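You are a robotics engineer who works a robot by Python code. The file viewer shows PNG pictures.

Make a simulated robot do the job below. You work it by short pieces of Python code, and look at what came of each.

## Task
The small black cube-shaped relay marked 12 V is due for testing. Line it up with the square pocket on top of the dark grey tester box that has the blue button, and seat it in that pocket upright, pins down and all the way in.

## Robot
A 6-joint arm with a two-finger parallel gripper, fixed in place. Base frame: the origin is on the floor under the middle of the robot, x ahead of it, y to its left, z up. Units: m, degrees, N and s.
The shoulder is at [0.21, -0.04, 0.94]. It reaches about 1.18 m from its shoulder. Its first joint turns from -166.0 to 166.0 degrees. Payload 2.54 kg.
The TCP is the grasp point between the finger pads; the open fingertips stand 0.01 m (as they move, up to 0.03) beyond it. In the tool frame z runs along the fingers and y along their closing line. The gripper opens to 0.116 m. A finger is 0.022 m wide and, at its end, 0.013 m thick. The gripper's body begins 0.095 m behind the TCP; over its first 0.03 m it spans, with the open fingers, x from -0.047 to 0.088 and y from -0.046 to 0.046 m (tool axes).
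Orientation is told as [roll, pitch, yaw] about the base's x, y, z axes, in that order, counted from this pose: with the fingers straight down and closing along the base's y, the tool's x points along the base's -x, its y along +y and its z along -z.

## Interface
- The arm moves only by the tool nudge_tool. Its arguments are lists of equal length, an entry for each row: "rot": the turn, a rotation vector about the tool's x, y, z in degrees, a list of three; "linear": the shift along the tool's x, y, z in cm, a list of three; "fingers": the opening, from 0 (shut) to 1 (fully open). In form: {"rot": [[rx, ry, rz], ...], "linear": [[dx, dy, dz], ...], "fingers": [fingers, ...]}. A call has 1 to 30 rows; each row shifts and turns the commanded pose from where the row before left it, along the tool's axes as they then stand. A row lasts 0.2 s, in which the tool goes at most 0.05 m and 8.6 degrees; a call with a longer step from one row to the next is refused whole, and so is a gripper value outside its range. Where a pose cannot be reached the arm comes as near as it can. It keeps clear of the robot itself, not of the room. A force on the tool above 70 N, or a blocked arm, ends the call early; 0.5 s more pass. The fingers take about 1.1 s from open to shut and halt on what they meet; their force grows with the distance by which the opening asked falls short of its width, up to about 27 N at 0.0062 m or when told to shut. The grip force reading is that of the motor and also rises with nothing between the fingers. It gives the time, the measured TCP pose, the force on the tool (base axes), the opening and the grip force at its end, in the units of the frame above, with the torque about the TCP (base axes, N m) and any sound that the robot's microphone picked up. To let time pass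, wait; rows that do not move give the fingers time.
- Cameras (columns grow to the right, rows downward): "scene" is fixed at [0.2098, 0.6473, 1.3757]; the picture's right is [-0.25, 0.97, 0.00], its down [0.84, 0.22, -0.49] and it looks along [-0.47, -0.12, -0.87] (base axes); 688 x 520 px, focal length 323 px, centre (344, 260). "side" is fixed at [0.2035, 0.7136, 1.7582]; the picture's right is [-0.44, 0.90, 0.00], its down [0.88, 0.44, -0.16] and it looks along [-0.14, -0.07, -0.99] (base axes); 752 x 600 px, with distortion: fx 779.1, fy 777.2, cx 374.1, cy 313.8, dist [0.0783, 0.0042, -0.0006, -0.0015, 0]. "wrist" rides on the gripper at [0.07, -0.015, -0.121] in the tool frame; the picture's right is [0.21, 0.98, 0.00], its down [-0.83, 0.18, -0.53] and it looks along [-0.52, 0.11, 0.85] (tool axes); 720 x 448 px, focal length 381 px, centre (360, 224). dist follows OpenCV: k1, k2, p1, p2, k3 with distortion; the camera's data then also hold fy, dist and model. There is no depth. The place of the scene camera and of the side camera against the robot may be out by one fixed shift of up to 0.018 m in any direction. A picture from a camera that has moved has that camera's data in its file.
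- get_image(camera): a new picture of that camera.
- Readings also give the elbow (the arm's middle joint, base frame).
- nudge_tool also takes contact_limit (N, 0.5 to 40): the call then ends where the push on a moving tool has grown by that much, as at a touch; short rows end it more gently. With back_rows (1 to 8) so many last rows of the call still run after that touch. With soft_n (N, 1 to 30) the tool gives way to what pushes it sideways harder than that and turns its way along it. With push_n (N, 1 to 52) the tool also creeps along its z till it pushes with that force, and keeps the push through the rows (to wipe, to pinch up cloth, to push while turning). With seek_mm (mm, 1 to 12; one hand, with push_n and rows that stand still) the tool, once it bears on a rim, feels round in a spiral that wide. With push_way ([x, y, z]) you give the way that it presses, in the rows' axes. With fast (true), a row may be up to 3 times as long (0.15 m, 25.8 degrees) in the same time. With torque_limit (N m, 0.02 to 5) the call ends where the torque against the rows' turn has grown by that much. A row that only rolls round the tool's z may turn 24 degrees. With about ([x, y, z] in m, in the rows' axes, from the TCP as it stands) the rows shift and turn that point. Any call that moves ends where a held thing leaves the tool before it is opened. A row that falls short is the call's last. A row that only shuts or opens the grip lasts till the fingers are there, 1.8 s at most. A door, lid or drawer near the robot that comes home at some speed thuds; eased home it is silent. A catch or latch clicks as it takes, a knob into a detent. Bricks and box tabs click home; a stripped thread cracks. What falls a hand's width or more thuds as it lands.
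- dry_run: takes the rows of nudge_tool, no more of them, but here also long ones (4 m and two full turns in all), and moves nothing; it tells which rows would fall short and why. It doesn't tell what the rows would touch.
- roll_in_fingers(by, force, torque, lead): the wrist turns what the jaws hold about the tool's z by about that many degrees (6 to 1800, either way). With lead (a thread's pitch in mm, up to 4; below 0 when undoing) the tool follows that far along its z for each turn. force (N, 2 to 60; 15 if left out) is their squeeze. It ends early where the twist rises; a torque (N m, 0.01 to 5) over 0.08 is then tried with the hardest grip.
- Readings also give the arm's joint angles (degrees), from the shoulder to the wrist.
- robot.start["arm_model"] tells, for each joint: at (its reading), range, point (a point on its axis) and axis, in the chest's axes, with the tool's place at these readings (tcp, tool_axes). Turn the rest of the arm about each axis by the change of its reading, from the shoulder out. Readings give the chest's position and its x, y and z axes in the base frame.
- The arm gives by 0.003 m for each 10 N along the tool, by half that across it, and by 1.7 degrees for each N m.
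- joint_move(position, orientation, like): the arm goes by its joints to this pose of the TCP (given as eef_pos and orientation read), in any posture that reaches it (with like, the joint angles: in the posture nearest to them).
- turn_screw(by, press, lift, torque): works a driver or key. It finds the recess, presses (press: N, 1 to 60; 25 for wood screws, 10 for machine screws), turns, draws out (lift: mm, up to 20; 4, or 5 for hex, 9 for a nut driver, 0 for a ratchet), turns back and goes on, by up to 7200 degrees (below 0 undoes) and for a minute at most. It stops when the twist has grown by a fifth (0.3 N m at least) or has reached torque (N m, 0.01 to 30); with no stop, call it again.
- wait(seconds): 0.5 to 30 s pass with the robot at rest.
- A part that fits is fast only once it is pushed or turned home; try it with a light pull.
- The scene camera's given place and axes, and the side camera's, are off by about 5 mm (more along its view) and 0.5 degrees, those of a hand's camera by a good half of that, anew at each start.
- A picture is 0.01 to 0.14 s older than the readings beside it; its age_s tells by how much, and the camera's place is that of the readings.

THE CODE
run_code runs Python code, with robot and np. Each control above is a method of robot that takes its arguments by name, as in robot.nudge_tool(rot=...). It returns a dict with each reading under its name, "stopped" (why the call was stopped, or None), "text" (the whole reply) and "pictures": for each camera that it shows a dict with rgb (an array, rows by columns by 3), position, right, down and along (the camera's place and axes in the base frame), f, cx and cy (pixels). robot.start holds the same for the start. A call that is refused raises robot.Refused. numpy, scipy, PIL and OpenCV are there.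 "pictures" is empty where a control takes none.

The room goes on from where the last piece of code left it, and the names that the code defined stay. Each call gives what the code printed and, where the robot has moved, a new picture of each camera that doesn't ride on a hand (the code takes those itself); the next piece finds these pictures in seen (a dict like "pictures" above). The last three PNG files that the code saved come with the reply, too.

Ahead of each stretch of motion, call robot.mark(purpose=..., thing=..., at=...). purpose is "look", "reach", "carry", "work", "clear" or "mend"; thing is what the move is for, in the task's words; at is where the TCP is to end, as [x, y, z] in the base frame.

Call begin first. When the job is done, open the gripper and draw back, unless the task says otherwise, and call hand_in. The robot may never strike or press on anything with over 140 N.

Request:
begin()

```text
The code runs in /workdir/runs/start0.
time: 0.0
eef_pos: [-0.0317, 0.5122, 1.1129]
orientation: [0.1, 0.0, -0.1]
contact_force: [-0.4, 0.1, -0.5]
ft_torque: [0.01, 0.0, -0.03]
opening: 0.1163
gripper_force: 0.1
joint angles: [-113.6, 13.9, 0.0, 92.0, 0.0, 90.0, 113.6]
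elbow: [0.1686, 0.0585, 1.372]
chest position: [0.2111, 0.0015, 0.9404]
chest axes: [[1.0, 0.0, -0.0003], [0.0, 1.0, -0.0011], [0.0003, 0.0011, 1.0]]
at 0 s; pictures: scene, side
```

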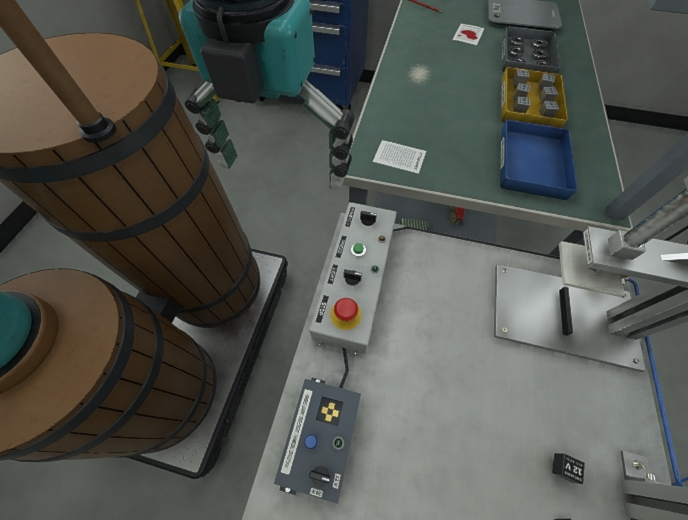

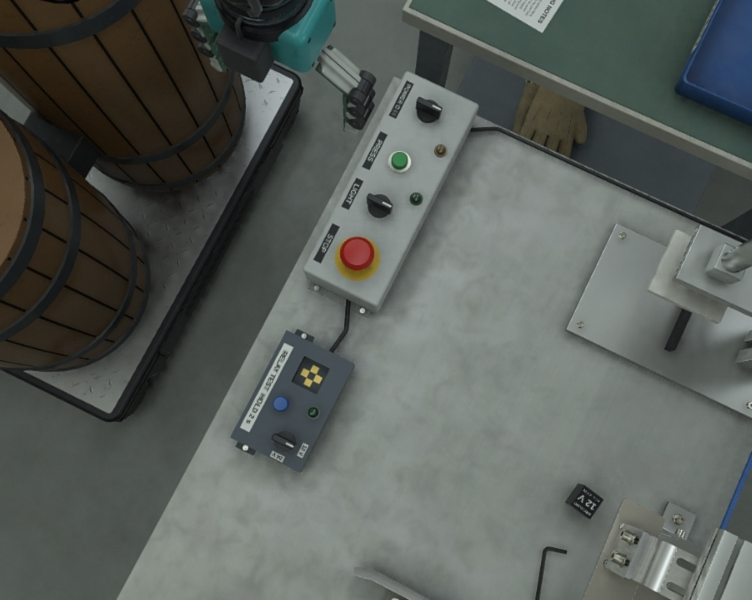

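```python
from PIL import Image
import cv2
print(robot.start.keys())
print(robot.start['arm_model'])
P={}
for c in ['scene','side','wrist']:
    r=robot.get_image(camera=c)
    p=r['pictures'][c]; P[c]=p
    print(c,{k:v for k,v in p.items() if k!='rgb'})
def crop(p,x0,y0,x1,y1,s,name=None):
    im=Image.fromarray(np.asarray(p['rgb']).astype(np.uint8)).crop((x0,y0,x1,y1)).resize((int((x1-x0)*s),int((y1-y0)*s)),Image.BICUBIC)
    if name: im.save(name)
    return im
Image.fromarray(P['wrist']['rgb']).save('w.png')
crop(P['side'],220,315,380,485,6,'a.png')
crop(P['side'],545,460,625,540,12,'b.png')
```

```text
dict_keys(['stopped', 'text', 'time', 'eef_pos', 'orientation', 'contact_force', 'ft_torque', 'opening', 'gripper_force', 'joint angles', 'elbow', 'chest position', 'chest axes', 'pictures', 'arm_model'])
{'at': [-113.6, 13.88, 0.0, 91.97, -0.02, 89.98, 113.61], 'range': [[-164.0, 164.0], [-52.0, 84.0], [0.0, 0.0], [28.0, 167.0], [-164.0, 164.0], [-115.0, 115.0], [-172.0, 172.0]], 'point': [[-0.0002, -0.0409, -0.1593], [-0.0003, -0.0411, 0.0007], [-0.0131, -0.0119, 0.1304], [-0.0431, 0.0563, 0.433], [-0.2011, 0.4179, 0.4198], [-0.2411, 0.5095, 0.4199], [-0.2411, 0.5096, 0.3549]], 'axis': [[0.0003, 0.0011, -1.0], [0.0, 0.0, 0.0], [0.0, 0.0, 0.0], [0.0, 0.0, 0.0], [-0.4004, 0.9163, 0.0009], [-0.9163, -0.4004, -0.001], [0.0004, 0.0016, -1.0]], 'slides': [False, False, False, False, False, False, False], 'tcp': [-0.241, 0.5099, 0.1749], 'tool_axes': [[-1.0, 0.0002, -0.0004], [0.0001, 1.0, 0.0016], [0.0004, 0.0016, -1.0]]}
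scene {'position': array([0.2098, 0.6473, 1.3757]), 'right': array([-0.2548,  0.967 ,  0.    ]), 'down': array([ 0.8441,  0.2224, -0.4879]), 'along': array([-0.4718, -0.1243, -0.8729]), 'f': 323.0, 'cx': 344.0, 'cy': 260.0, 'age_s': 0.058}
side {'position': array([0.2035, 0.7136, 1.7582]), 'right': array([-0.4447,  0.8957,  0.    ]), 'down': array([ 0.8842,  0.439 , -0.1594]), 'along': array([-0.1428, -0.0709, -0.9872]), 'f': 779.1, 'cx': 374.1, 'cy': 313.8, 'fy': 777.2, 'dist': array([ 0.0783,  0.0042, -0.0006, -0.0015,  0.    ]), 'model': 'radial', 'age_s': 0.094}
wrist {'position': array([-0.1012,  0.4977,  1.234 ]), 'right': array([-2.145e-01,  9.767e-01,  5.000e-04]), 'down': array([0.826 , 0.1812, 0.5337]), 'along': array([ 0.5212,  0.1149, -0.8456]), 'f': 381.0, 'cx': 360.0, 'cy': 224.0, 'age_s': 0.023}
at 0 s; pictures: w.png, a.png, b.png
```

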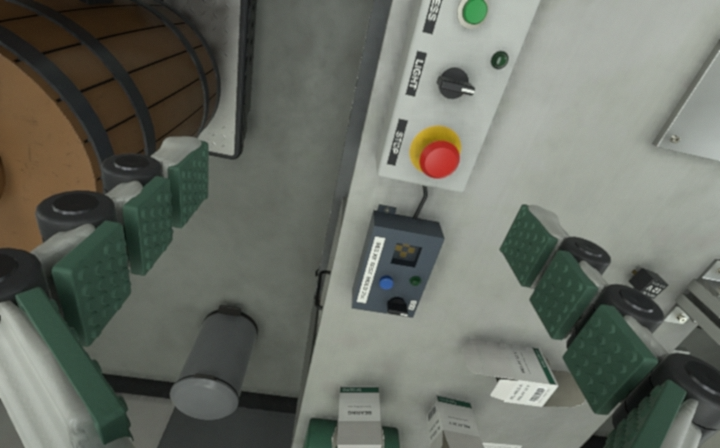

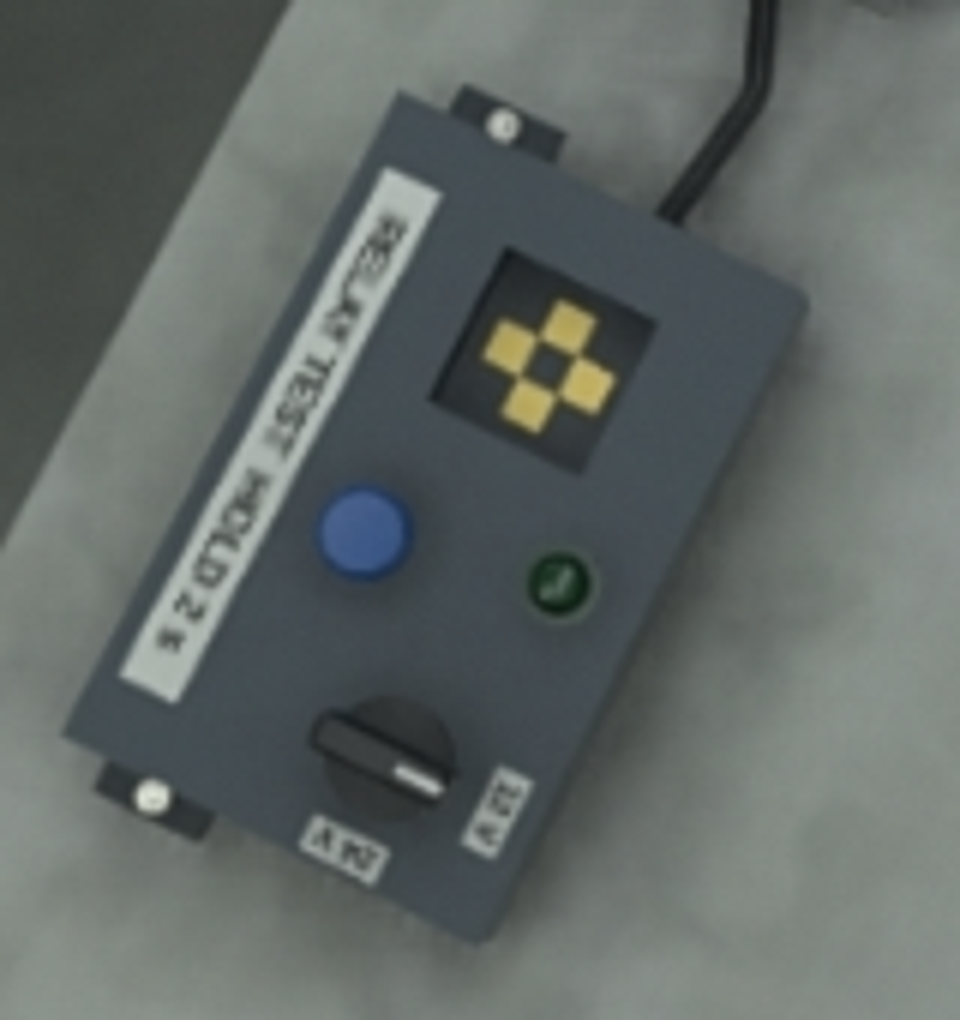

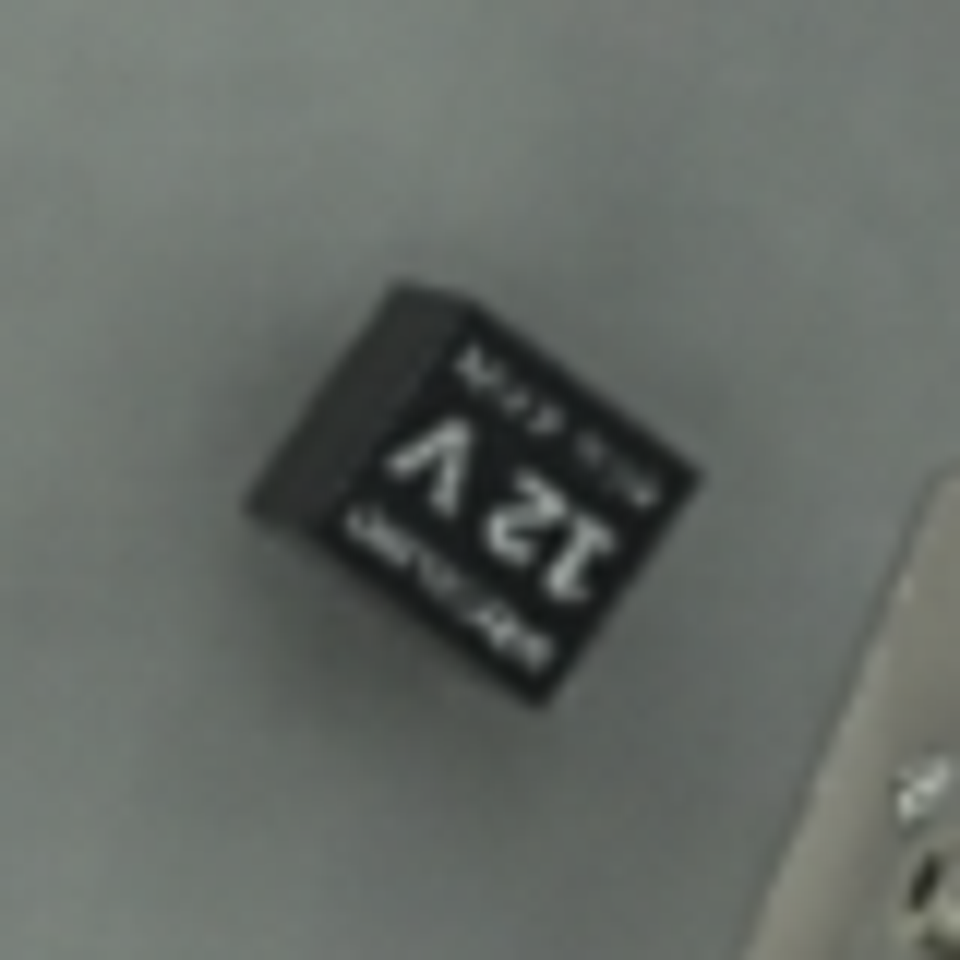

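```python
def avg(c,n=6):
    L=[robot.get_image(camera=c)['pictures'][c] for i in range(n)]
    p=dict(L[-1]); p['rgb']=np.mean([l['rgb'].astype(float) for l in L],0)
    return p
for c in P: P[c]=avg(c)
P0=dict(P)
crop(P['scene'],265,370,375,510,7,'a.png')
crop(P['scene'],540,440,600,500,15,'b.png')
a=crop(P['wrist'],340,195,460,325,7); b=crop(P['wrist'],615,250,685,320,10)
im=Image.new('RGB',(1540,910)); im.paste(a,(0,0)); im.paste(b,(840,0)); im.save('c.png')
```

```text
at 0 s; pictures: a.png, b.png, c.png
```

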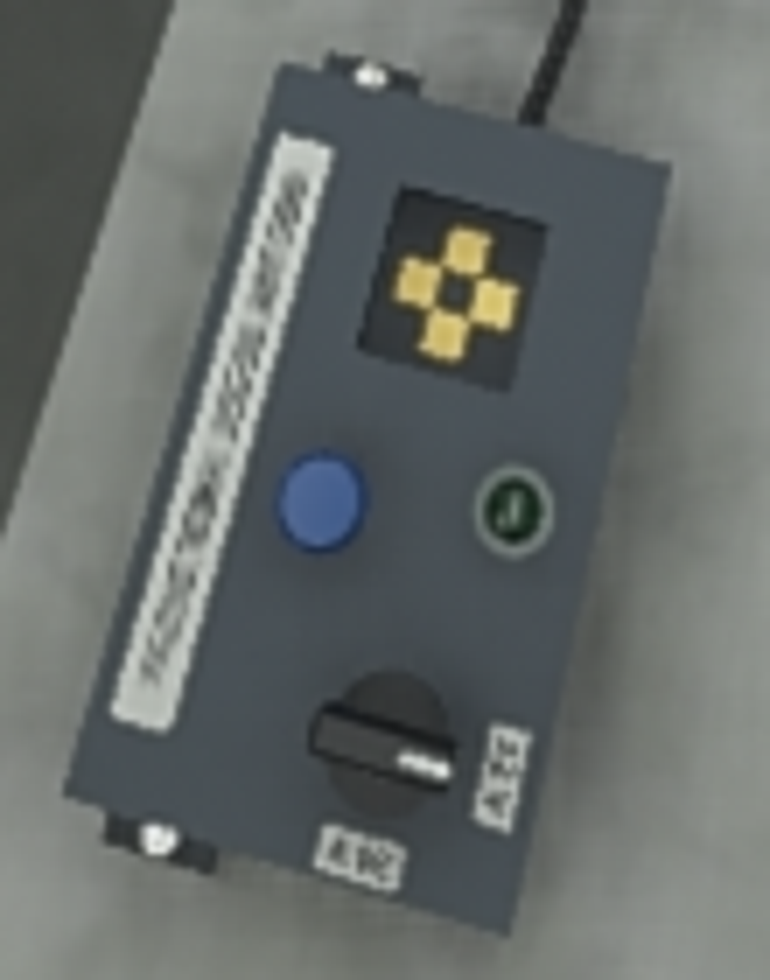

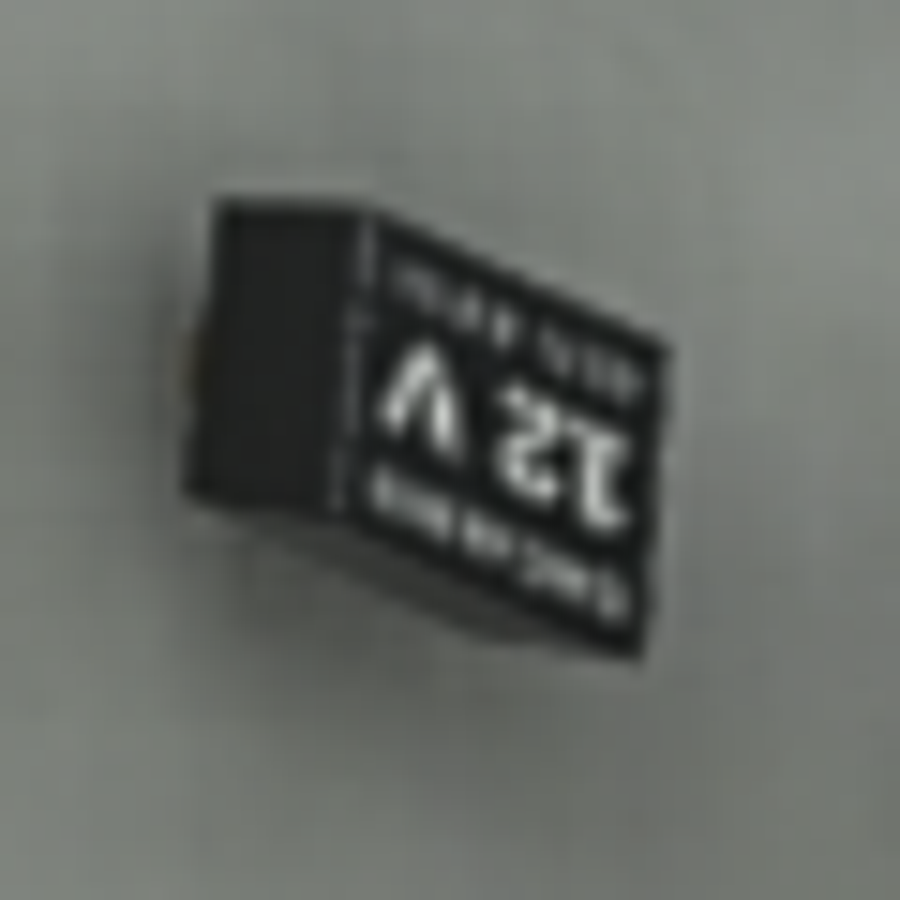

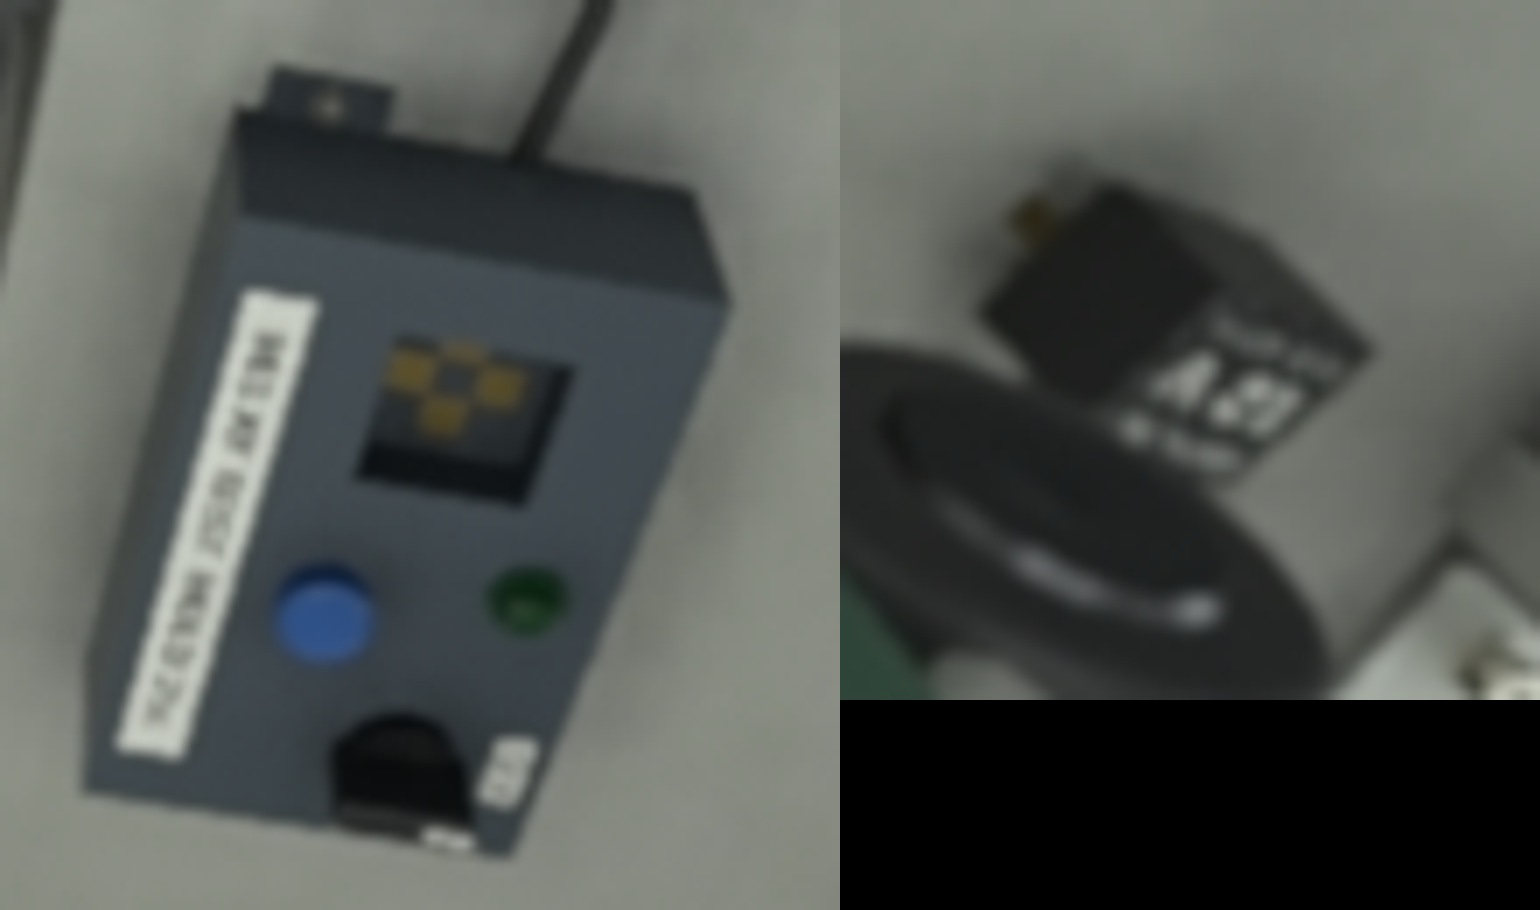

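```python
from scipy.optimize import least_squares
from scipy.spatial.transform import Rotation as Rot
np.set_printoptions(precision=4,suppress=True,linewidth=150)
# pixel coords: continuous, pixel i spans [i,i+1]
def proj(p,X):
    X=np.atleast_2d(X)-p['position']
    x=X@p['right'];y=X@p['down'];z=X@p['along']
    x=x/z;y=y/z
    if 'dist' in p:
        k1,k2,p1,p2,k3=p['dist'];r2=x*x+y*y;k=1+k1*r2+k2*r2**2+k3*r2**3
        x,y=x*k+2*p1*x*y+p2*(r2+2*x*x),y*k+p1*(r2+2*y*y)+2*p2*x*y
    return np.c_[p['f']*x+p['cx'],p.get('fy',p['f'])*y+p['cy']]
def ray(p,uv):
    x=(uv[0]-p['cx'])/p['f'];y=(uv[1]-p['cy'])/p.get('fy',p['f'])
    if 'dist' in p:
        x,y=cv2.undistortPoints(np.array([[[x,y]]],float),np.eye(3),np.array(p['dist']))[0,0]
    d=p['right']*x+p['down']*y+p['along'];return d/np.linalg.norm(d)
def onz(p,uv,z):
    d=ray(p,uv);return p['position']+d*(z-p['position'][2])/d[2]
def tri(obs):
    A=np.zeros((3,3));b=np.zeros(3)
    for p,uv in obs:
        d=ray(p,uv);M=np.eye(3)-np.outer(d,d);A+=M;b+=M@p['position']
    X=np.linalg.solve(A,b)
    return X,[np.round(proj(p,X)[0]-uv,1) for p,uv in obs]
def U(o,s,*pts): return [np.array(o)+np.array(q)/s for q in pts]
# box top: TL,TR,BR,BL ; pocket TL,TR,BR,BL ; blue, 
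O={}
O['side']=U((220,315),6,(399,90),(808,293),(478,946),(63,736),(507,245),(659,321),(582,476),(429,399),(364,533),(503,124))
O['scene']=U((265,370),7,(280,62),(671,167),(510,937),(63,795),(402,184),(550,226),(510,394),(357,347),(321,503),(370,75))
O['wrist']=U((340,195),7,(240,213),(732,304),(513,858),(82,792),(397,333),(576,366),(525,508),(355,479),(324,621),(329,104))
for i in range(10):
    print(i,*tri([(P[c],O[c][i]) for c in O]), tri([(P[c],O[c][i]) for c in ['scene','wrist']])[0], tri([(P[c],O[c][i]) for c in ['side','wrist']])[0])
Q={}
Q['side']=U((545,460),12,(472,298),(708,470),(545,714),(308,540),(398,280),(243,510))
Q['scene']=U((540,440),15,(372,205),(674,346),(643,662),(336,520),(215,198),(184,497))
Q['wrist']=U((615-84,250),10,(1228,280),(1378,350),(1240,490),(1088,412),(1105,178),(977,313))
for i in range(6):
    print(i,*tri([(P[c],Q[c][i]) for c in O]), tri([(P[c],Q[c][i]) for c in ['scene','wrist']])[0], tri([(P[c],Q[c][i]) for c in ['side','wrist']])[0])
```

```text
0 [0.1389 0.5662 0.8429] [array([0.3, 4.1]), array([ 0.7, -3.3]), array([-1.8,  0.2])] [0.1424 0.5676 0.8374] [0.1346 0.5659 0.8497]
1 [0.1384 0.6561 0.8436] [array([0.2, 3.4]), array([ 0.5, -3.1]), array([-1.6,  0.3])] [0.1413 0.6581 0.8388] [0.1348 0.655  0.8489]
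2 [0.2778 0.6569 0.8459] [array([1. , 3.7]), array([ 0.1, -4.5]), array([-1.5,  0.8])] [0.2827 0.6597 0.8396] [0.2736 0.6557 0.8492]
3 [0.2784 0.5674 0.8457] [array([0.7, 4.1]), array([ 0.5, -4.4]), array([-1.4,  0.7])] [0.2835 0.5689 0.8395] [0.2737 0.5668 0.8497]
4 [0.1566 0.5996 0.8445] [array([0.5, 3.9]), array([ 0.3, -3.3]), array([-1.4,  0.3])] [0.1601 0.6014 0.839 ] [0.1525 0.5987 0.8504]
5 [0.1566 0.6329 0.8447] [array([0.4, 3.8]), array([ 0.2, -3.3]), array([-1.4,  0.3])] [0.16   0.635  0.8393] [0.1527 0.6318 0.8502]
6 [0.19   0.6333 0.8448] [array([0.5, 3.6]), array([ 0.3, -3.5]), array([-1.5,  0.5])] [0.1936 0.6353 0.8394] [0.1859 0.6322 0.8496]
7 [0.1897 0.6    0.8455] [array([0.7, 3.6]), array([ 0.6, -3.4]), array([-1.8,  0.5])] [0.1933 0.6018 0.8403] [0.1857 0.5994 0.8504]
8 [0.2186 0.6016 0.8523] [array([0.5, 3.9]), array([ 0.4, -3.9]), array([-1.4,  0.5])] [0.2228 0.6034 0.8467] [0.2142 0.6008 0.857 ]
9 [0.1326 0.5828 0.8096] [array([0.4, 3.4]), array([ 0.5, -2.7]), array([-1.6,  0.2])] [0.1356 0.5842 0.8043] [0.129  0.5824 0.8161]
0 [0.1427 0.954  0.8399] [array([1.6, 1.8]), array([-1.1, -2.5]), array([-1.7,  0.8])] [0.1442 0.9593 0.8352] [0.1407 0.9519 0.8419]
1 [0.1476 0.9792 0.8422] [array([1.3, 1.9]), array([-1.2, -2.6]), array([-1.3,  0.7])] [0.1493 0.9845 0.8376] [0.1457 0.9771 0.844 ]
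2 [0.1743 0.9744 0.8431] [array([1.8, 1.3]), array([-0.6, -2.5]), array([-2.3,  0.8])] [0.1757 0.9794 0.8388] [0.1723 0.9728 0.8448]
3 [0.1694 0.9501 0.8386] [array([2.4, 1.5]), array([-1. , -2.8]), array([-2.7,  1.1])] [0.171  0.9561 0.8334] [0.1672 0.9482 0.8406]
4 [0.1433 0.9522 0.8175] [array([1. , 1.9]), array([-0.9, -2.4]), array([-1.2,  0.6])] [0.1449 0.9568 0.813 ] [0.1413 0.9503 0.8196]
5 [0.1696 0.9481 0.8177] [array([1.6, 1.8]), array([-0.8, -2.7]), array([-1.9,  0.8])] [0.1715 0.9534 0.8126] [0.1674 0.9461 0.8199]
at 0 s; pictures: none, as the robot has not moved
```

```python
R0=np.diag([-1.,1,-1])
def R_of(o): return Rot.from_euler('xyz',o,degrees=True).as_matrix()@R0
def o_of(R): return Rot.from_matrix(R@R0.T).as_euler('xyz',degrees=True)
def Rgrasp(yaw,tilt):
    # yaw: relay yaw (deg); fingers lean toward the relay's +y; camera on robot's side
    t=np.radians(tilt)
    z=np.array([0,np.sin(t),-np.cos(t)]); x=np.array([0,-np.cos(t),-np.sin(t)]); y=np.cross(z,x)
    return Rot.from_euler('z',yaw,degrees=True).as_matrix()@np.c_[x,y,z]
cur_p=np.array(robot.start['eef_pos']); cur_R=R_of(robot.start['orientation'])
def rows_for(poses,p=None,R=None):
    p=cur_p if p is None else p; R=cur_R if R is None else R
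    rot=[];lin=[];fi=[]
    for q,S,f in poses:
        lin.append((R.T@(np.array(q)-p)*100).tolist()); rot.append(Rot.from_matrix(R.T@S).as_rotvec(degrees=True).tolist()); fi.append(float(f)); p=np.array(q);R=S
    return dict(rot=rot,linear=lin,fingers=fi)
for t in [0,10,15,20,25,30]:
    S=Rgrasp(-10,t); g=np.array([0.158,0.965,0.833])-0.018*S[:,2]
    r=robot.dry_run(**rows_for([(g-0.08*S[:,2],S,0.5),(g,S,0.5),(g+[0,0,0.03],S,0.5)]))
    print(t,o_of(S),r['text'])
a=crop(P['scene'],170,60,370,190,6,'a.png'); b=crop(P['side'],170,0,390,140,6,'b.png')
crop(P['side'],520,380,752,600,5,'c.png')
for c,o,s,pt in [('side',(220,315),6,(549,367)),('scene',(265,370),7,(457,294)),('wrist',(340,195),7,(453,379))]: O[c].append(U(o,s,pt)[0])
print(tri([(P[c],O[c][10]) for c in O]))
```

```text
0 [ 0.  0. 80.] would fall short: row 1, 2, 3 (row 1: the arm is stretched; short by 0.137 m and 21.0 degrees; no clear posture reaches the last pose from here)
10 [  0. -10.  80.] would fall short: row 1, 2, 3 (row 1: the arm is stretched; short by 0.062 m and 10.0 degrees; no clear posture reaches the last pose from here; it does with the tool turned by [30.0, -5.0, 0.0] degrees about the base axes)
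15 [ -0. -15.  80.] would fall short: row 1, 2, 3 (row 1: the arm is stretched; short by 0.015 m and 2.0 degrees; no clear posture reaches the last pose from here; it does with the tool turned by [24.0, 17.0, 5.0] degrees about the base axes)
20 [  0. -20.  80.] every row is in reach
25 [  0. -25.  80.] every row is in reach
30 [  0. -30.  80.] every row is in reach
(array([0.1737, 0.6164, 0.8307]), [array([0.4, 3.8]), array([ 0.2, -3.4]), array([-1.3,  0.3])])
at 0 s; pictures: scene, side, a.png, b.png, c.png
```

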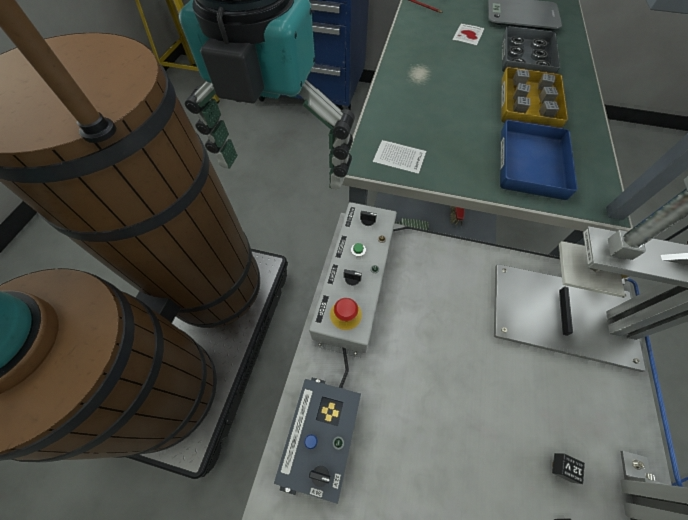

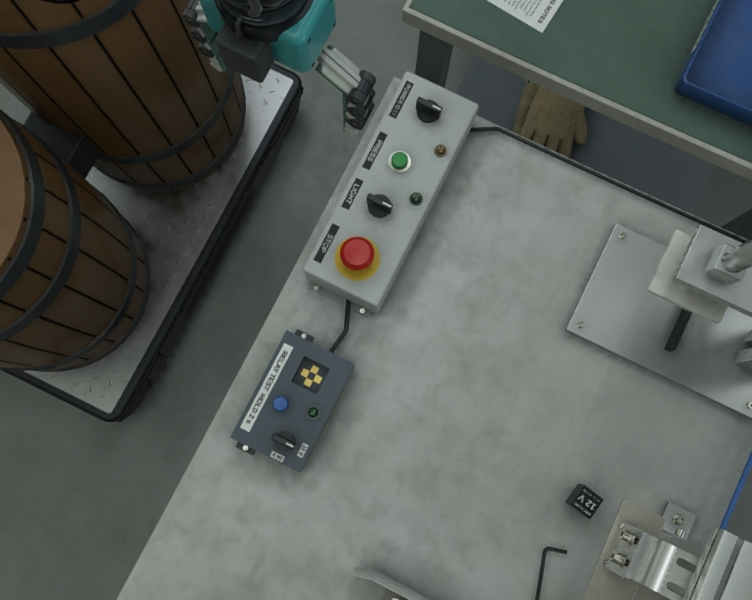

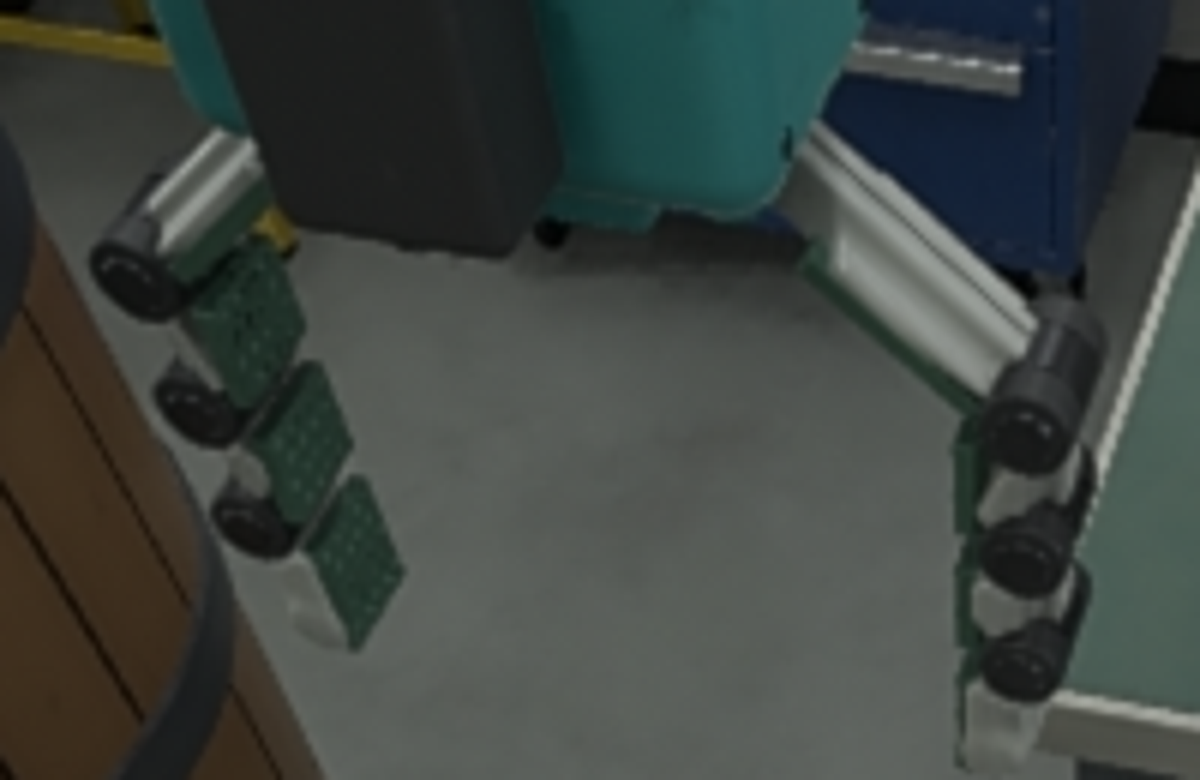

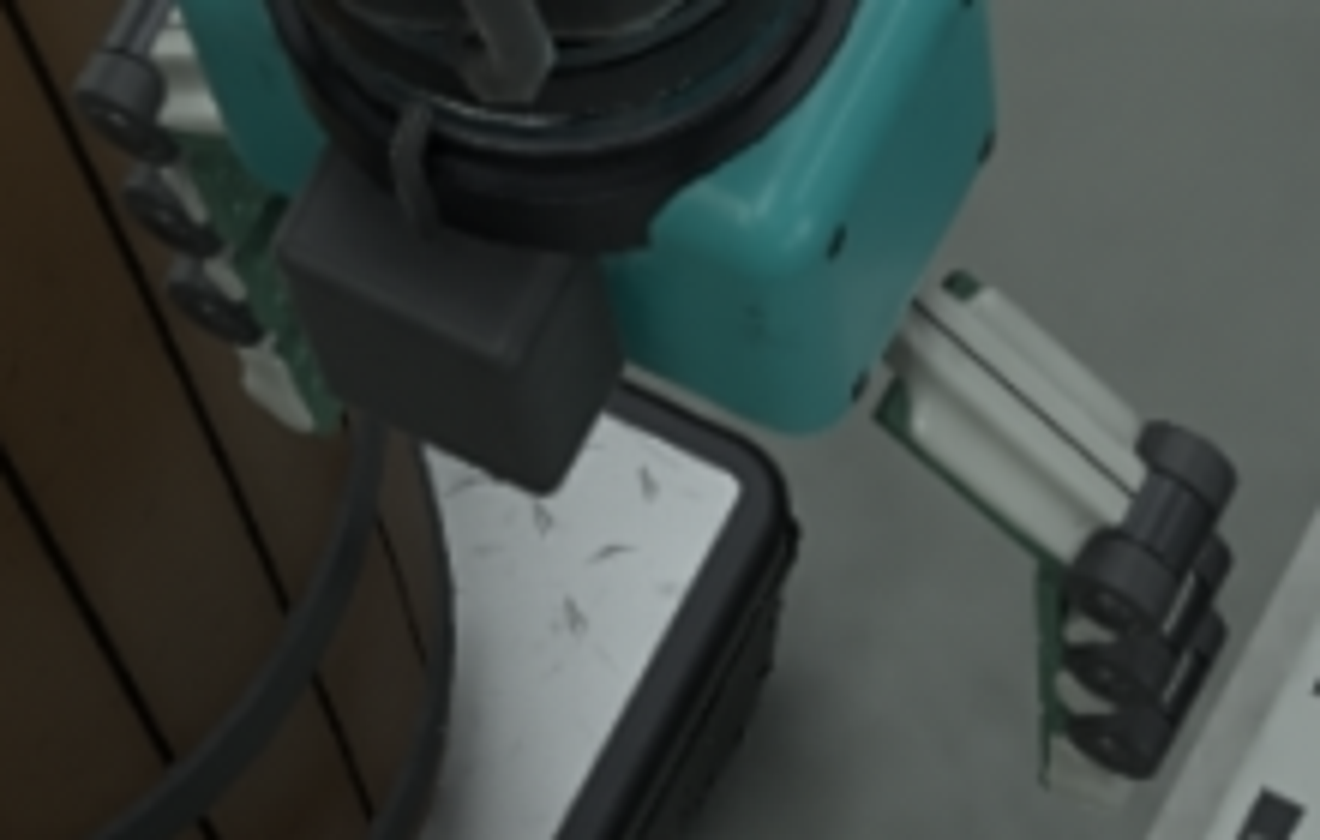

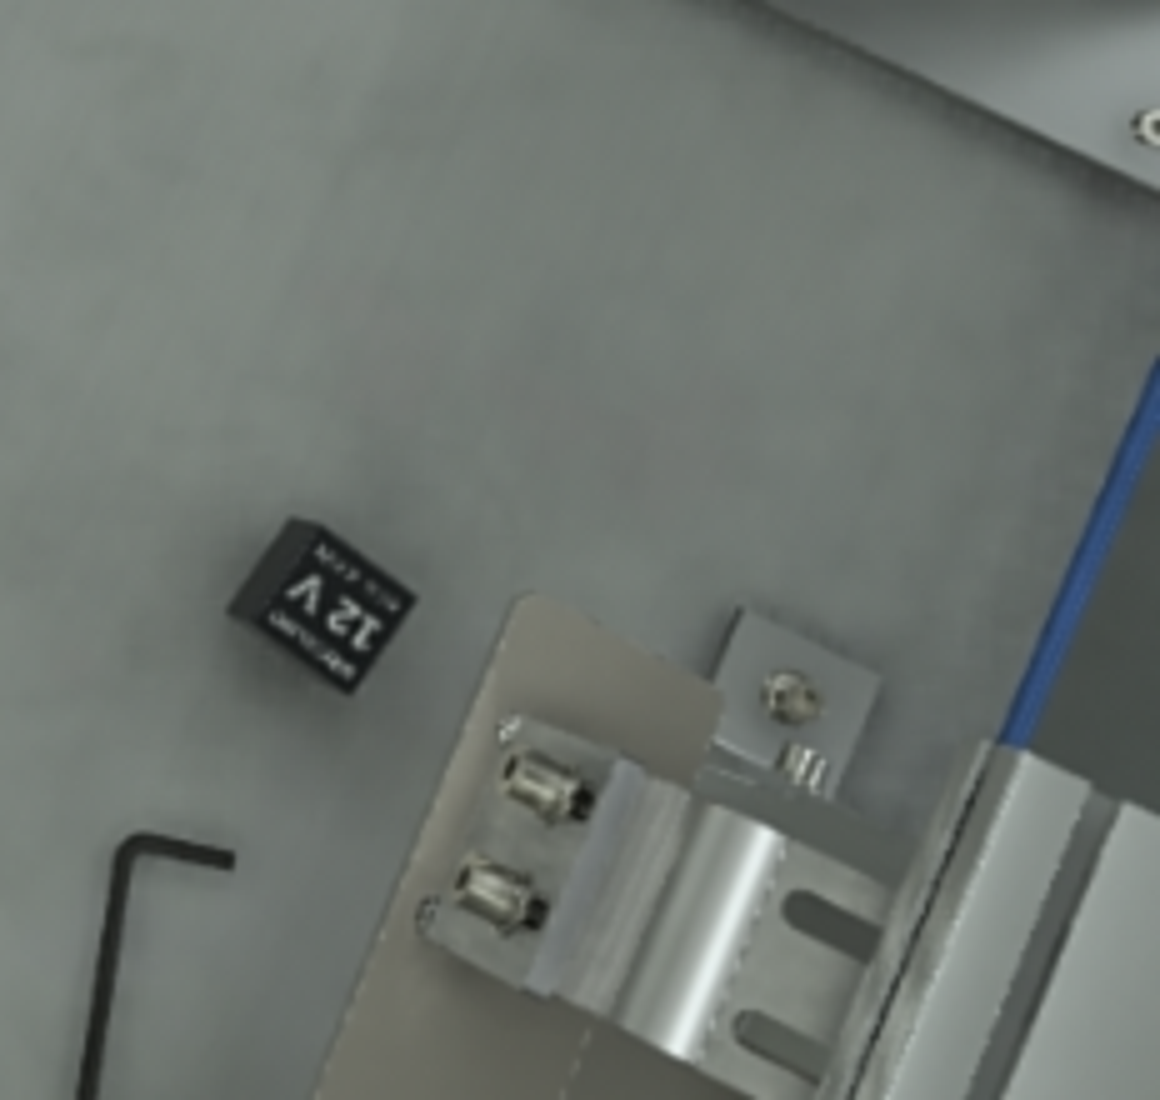

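```python
crop(P['scene'],548,380,688,520,7,'a.png')
crop(P['wrist'],600,220,720,400,6,'b.png')
crop(P['wrist'],290,310,620,448,4,'c.png')
for uv in [(625,498),(584,600),(700,565),(718,529),(752,541)]:
    print(uv,[ (onz(P['side'],uv,z).round(3).tolist(), proj(P['scene'],onz(P['side'],uv,z))[0].round().tolist(), proj(P['wrist'],onz(P['side'],uv,z))[0].round().tolist()) for z in [0.85,0.9,0.95,1.0,1.05,1.1,1.2]])
```

```text
(625, 498) [([0.135, 0.995, 0.85], [599.0, 454.0], [688.0, 285.0]), ([0.139, 0.98, 0.9], [613.0, 455.0], [705.0, 312.0]), ([0.143, 0.964, 0.95], [631.0, 457.0], [725.0, 346.0]), ([0.146, 0.949, 1.0], [654.0, 458.0], [749.0, 386.0]), ([0.15, 0.933, 1.05], [684.0, 461.0], [780.0, 437.0]), ([0.154, 0.918, 1.1], [725.0, 464.0], [820.0, 503.0]), ([0.161, 0.887, 1.2], [882.0, 476.0], [946.0, 712.0])]
(584, 600) [([0.256, 0.997, 0.85], [612.0, 566.0], [636.0, 345.0]), ([0.253, 0.982, 0.9], [630.0, 573.0], [649.0, 371.0]), ([0.25, 0.966, 0.95], [652.0, 582.0], [665.0, 402.0]), ([0.247, 0.95, 1.0], [680.0, 594.0], [685.0, 440.0]), ([0.244, 0.935, 1.05], [718.0, 610.0], [708.0, 487.0]), ([0.241, 0.919, 1.1], [773.0, 633.0], [739.0, 546.0]), ([0.236, 0.888, 1.2], [1000.0, 727.0], [833.0, 730.0])]
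(700, 565) [([0.164, 1.095, 0.85], [682.0, 501.0], [737.0, 312.0]), ([0.166, 1.074, 0.9], [702.0, 505.0], [755.0, 339.0]), ([0.168, 1.053, 0.95], [726.0, 509.0], [775.0, 371.0]), ([0.171, 1.032, 1.0], [757.0, 515.0], [801.0, 411.0]), ([0.173, 1.011, 1.05], [799.0, 523.0], [832.0, 460.0]), ([0.175, 0.99, 1.1], [857.0, 533.0], [872.0, 522.0]), ([0.179, 0.948, 1.2], [1084.0, 574.0], [998.0, 720.0])]
(718, 529) [([0.12, 1.098, 0.85], [677.0, 464.0], [764.0, 289.0]), ([0.124, 1.077, 0.9], [695.0, 465.0], [783.0, 316.0]), ([0.129, 1.056, 0.95], [718.0, 467.0], [805.0, 349.0]), ([0.133, 1.035, 1.0], [747.0, 470.0], [833.0, 390.0]), ([0.138, 1.014, 1.05], [785.0, 473.0], [868.0, 440.0]), ([0.143, 0.993, 1.1], [838.0, 478.0], [912.0, 505.0]), ([0.152, 0.95, 1.2], [1039.0, 495.0], [1054.0, 713.0])]
(752, 541) [([0.115, 1.136, 0.85], [706.0, 468.0], [790.0, 290.0]), ([0.12, 1.112, 0.9], [726.0, 469.0], [810.0, 318.0]), ([0.124, 1.089, 0.95], [750.0, 472.0], [834.0, 351.0]), ([0.129, 1.066, 1.0], [782.0, 475.0], [862.0, 391.0]), ([0.134, 1.043, 1.05], [823.0, 478.0], [898.0, 442.0]), ([0.139, 1.019, 1.1], [880.0, 484.0], [945.0, 507.0]), ([0.149, 0.973, 1.2], [1098.0, 503.0], [1092.0, 713.0])]
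at 0 s; pictures: a.png, b.png, c.png
```

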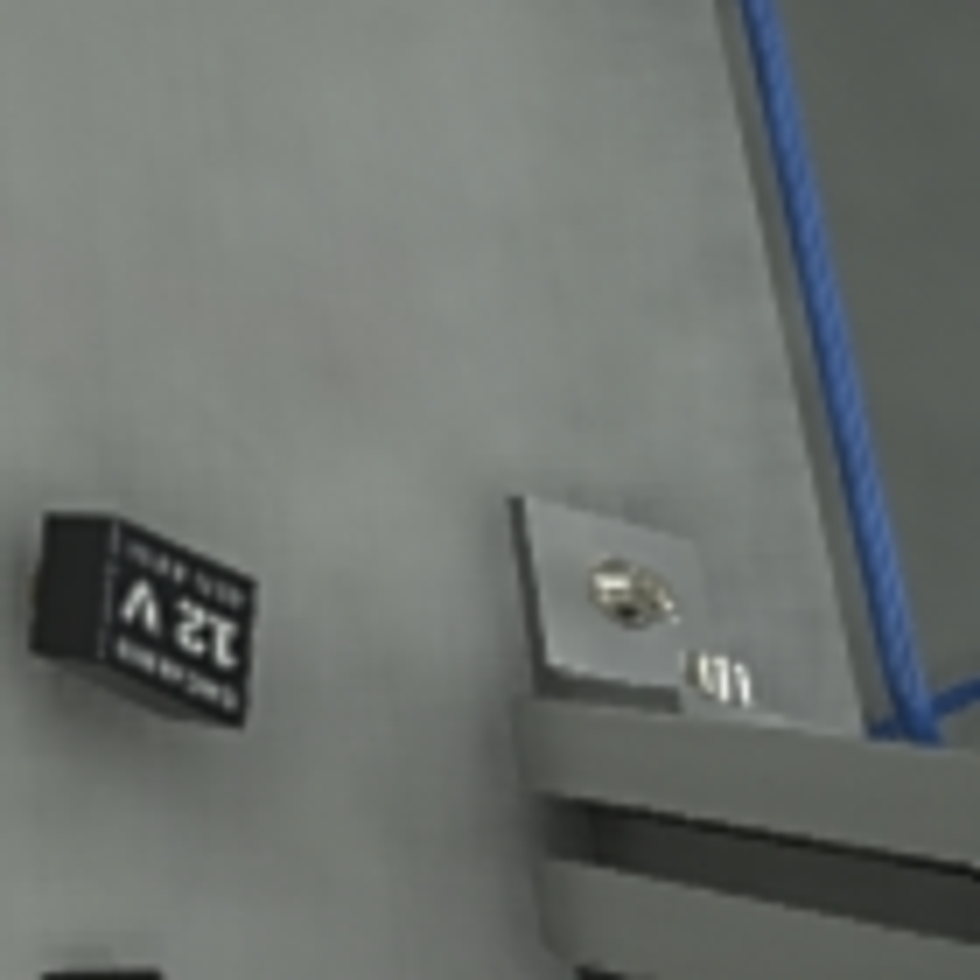

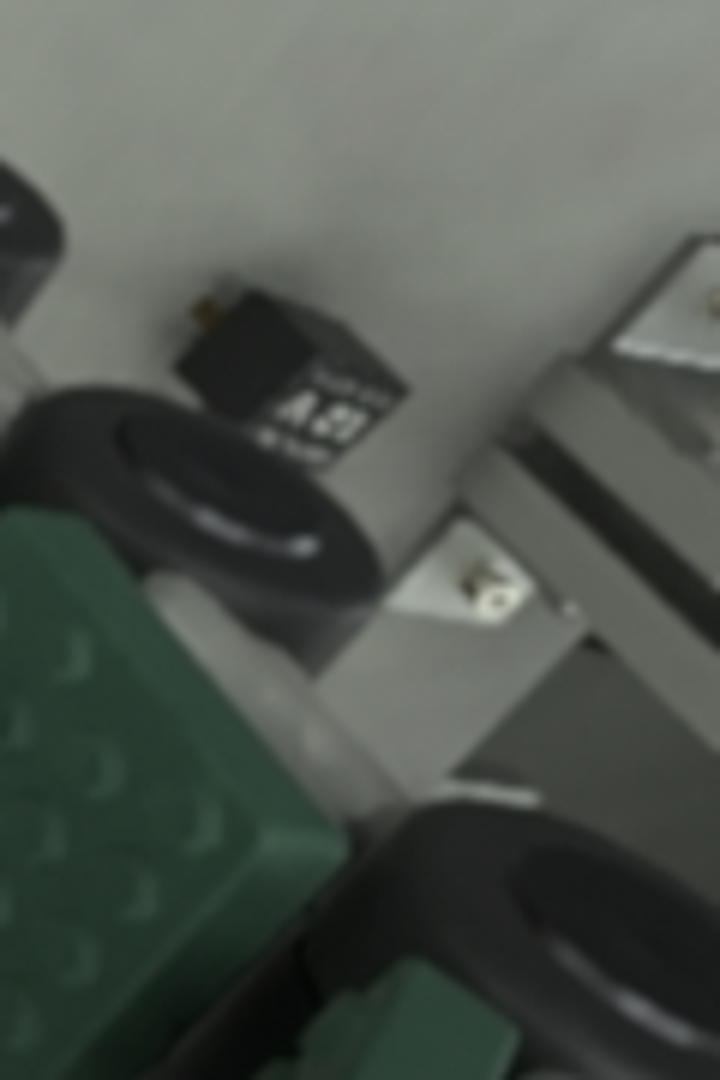

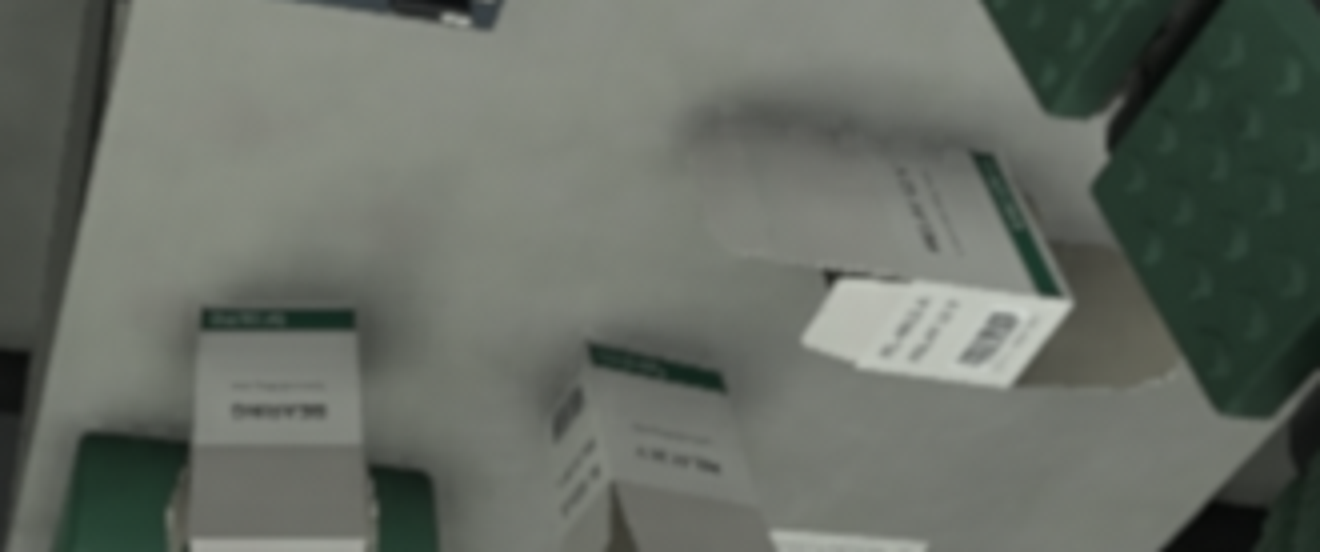

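```python
cur_f=1.0
def path(q,S,f,n,bulge=None,rfrac=1.0):
    q=np.array(q,float); rv=Rot.from_matrix(cur_R.T@S).as_rotvec(); out=[]
    e=lambda u:0.5-0.5*np.cos(np.pi*min(1,u))
    for i in range(1,n+1):
        s=e(i/n); p=cur_p+(q-cur_p)*s
        if bulge is not None: p=p+np.array(bulge)*4*s*(1-s)
        out.append((p,cur_R@Rot.from_rotvec(rv*e(i/n/rfrac)).as_matrix(),cur_f+(f-cur_f)*s))
    return out
LOG=[]
def run(poses,**kw):
    global cur_p,cur_R,cur_f
    r=robot.nudge_tool(**rows_for(poses),**kw)
    cur_p,cur_R,cur_f=np.array(poses[-1][0]),poses[-1][1],poses[-1][2]
    print(r['text']); print('cmd',cur_p,o_of(cur_R))
    if r['stopped']:
        cur_p=np.array(r['eef_pos']);cur_R=R_of(r['orientation'])
    LOG.append(r)
    return r
V=[dict(P=P0,pos=np.array(robot.start['eef_pos']),R=R_of(robot.start['orientation']),op=robot.start['opening'])]
def snap(r):
    global P
    P={c:avg(c) for c in ['scene','side','wrist']}
    V.append(dict(P=P,pos=np.array(r['eef_pos']),R=R_of(r['orientation']),op=r['opening']))
TILT=28
S=Rgrasp(-9.5,TILT); pre=np.array([0.158,0.965,0.835])-0.09*S[:,2]
ps=path(pre,S,0.48,18)
print(robot.dry_run(**rows_for(ps))['text'])
robot.mark(purpose='reach',thing='12 V relay',at=pre.tolist())
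r=run(ps); snap(r)
crop(P['wrist'],0,0,720,448,2,'w.png')
```

```text
every row is in reach
time: 4.6
eef_pos: [0.1508, 0.923, 0.9148]
orientation: [0.0, -27.8, 80.3]
contact_force: [0.3, 0.1, 0.6]
ft_torque: [0.01, -0.01, 0.04]
opening: 0.0563
gripper_force: 0.1
joint angles: [-95.3, 54.4, 0.0, 99.5, -7.8, 63.1, 16.8]
elbow: [0.1774, 0.3209, 1.1985]
joints allow a turn about the tool's z of: [150.0, -180.0]
chest position: [0.2104, 0.0012, 0.9394]
chest axes: [[1.0, 0.0, -0.0004], [0.0, 1.0, -0.0023], [0.0004, 0.0023, 1.0]]
cmd [0.151  0.9233 0.9145] [  0.  -28.   80.5]
at 5 s; pictures: scene, side, w.png
```

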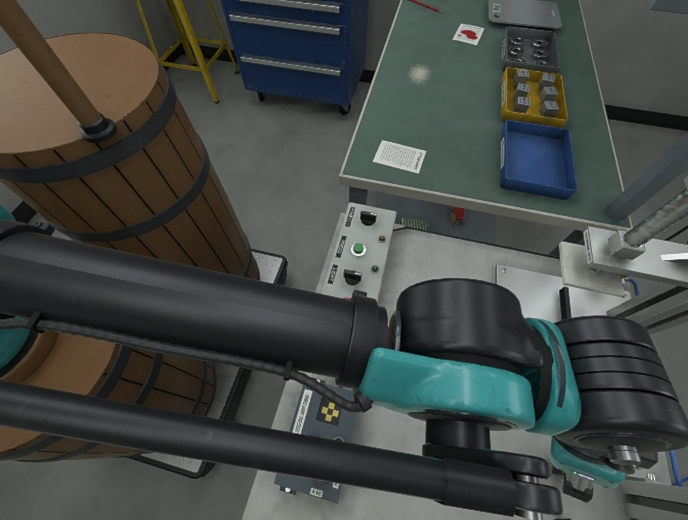

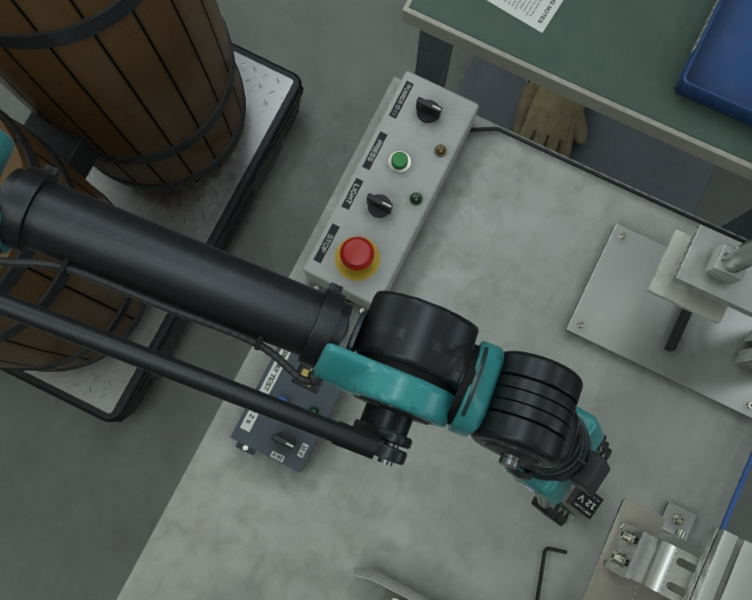

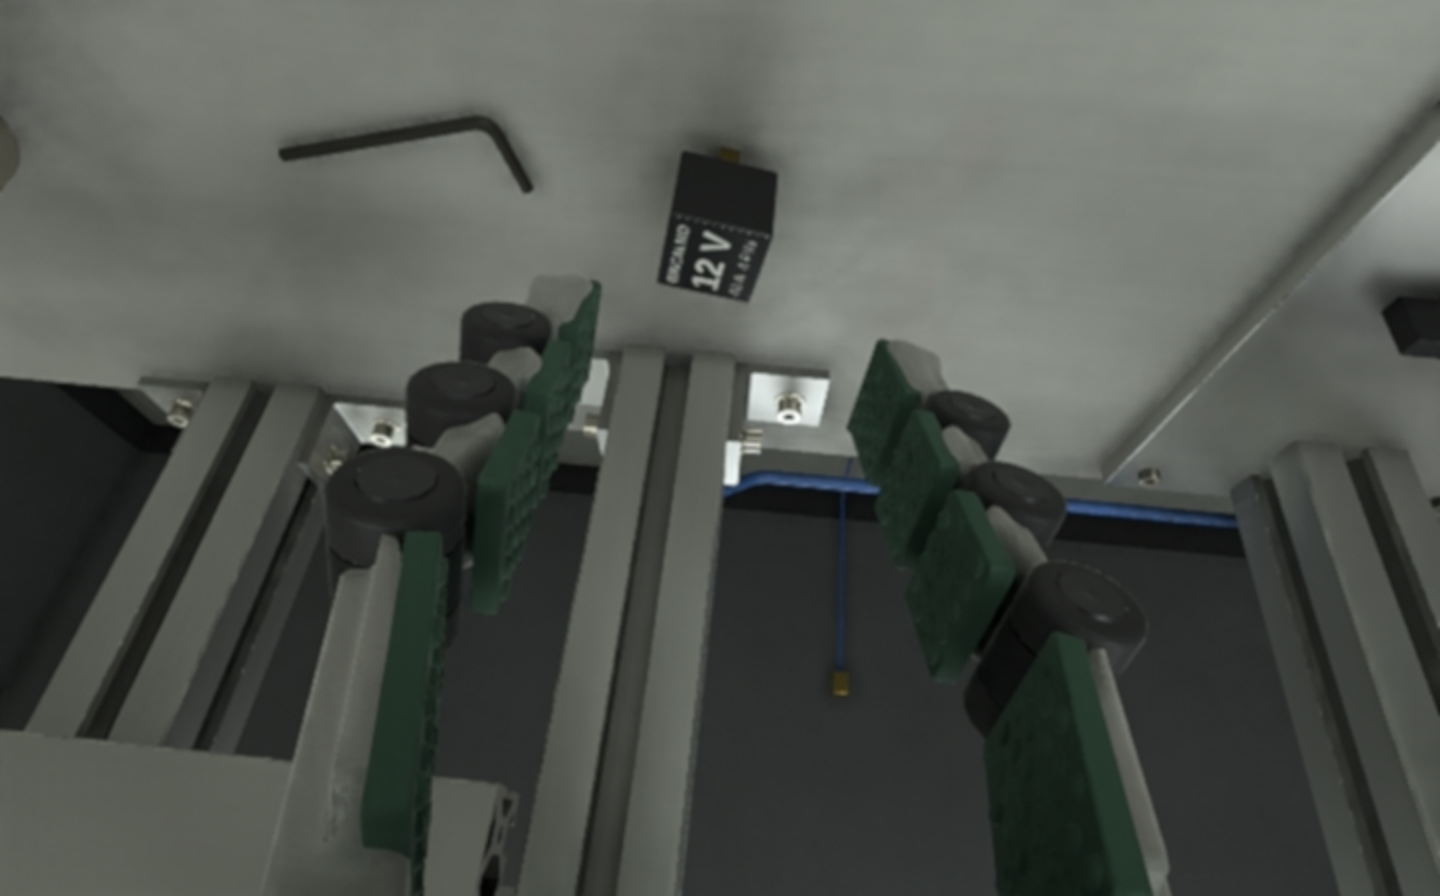

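```python
def gcrop(p,x0,y0,x1,y1,s,name=None,g=0.6):
    q=dict(rgb=np.clip(255*(p['rgb']/200)**g,0,255)); return crop(q,x0,y0,x1,y1,s,name)
w=P['wrist']; print({k:v for k,v in w.items() if k!='rgb'})
gcrop(w,315,62,405,162,10,'a.png')
gcrop(w,250,125,490,255,6,'b.png')
gcrop(P['side'],500,390,650,540,7,'c.png')
for uv in [(250,392),(0,366),(245,448)]:
    d=ray(w,uv); print([ (w['position']+d*(y-w['position'][1])/d[1]).round(3) for y in [0.95,1.0,1.03,1.05]])
```

```text
{'position': array([0.1469, 0.8039, 0.9904]), 'right': array([-0.9945, -0.0256, -0.101 ]), 'down': array([-0.1002,  0.504 ,  0.8579]), 'along': array([ 0.0289,  0.8633, -0.5038]), 'f': 381.0, 'cx': 360.0, 'cy': 224.0, 'age_s': 0.034}
[array([0.183, 0.95 , 0.978]), array([0.196, 1.   , 0.973]), array([0.203, 1.03 , 0.97 ]), array([0.208, 1.05 , 0.969])]
[array([0.273, 0.95 , 0.978]), array([0.317, 1.   , 0.974]), array([0.343, 1.03 , 0.972]), array([0.36, 1.05, 0.97])]
[array([0.181, 0.95 , 0.994]), array([0.192, 1.   , 0.996]), array([0.199, 1.03 , 0.996]), array([0.204, 1.05 , 0.997])]
at 5 s; pictures: a.png, b.png, c.png
```

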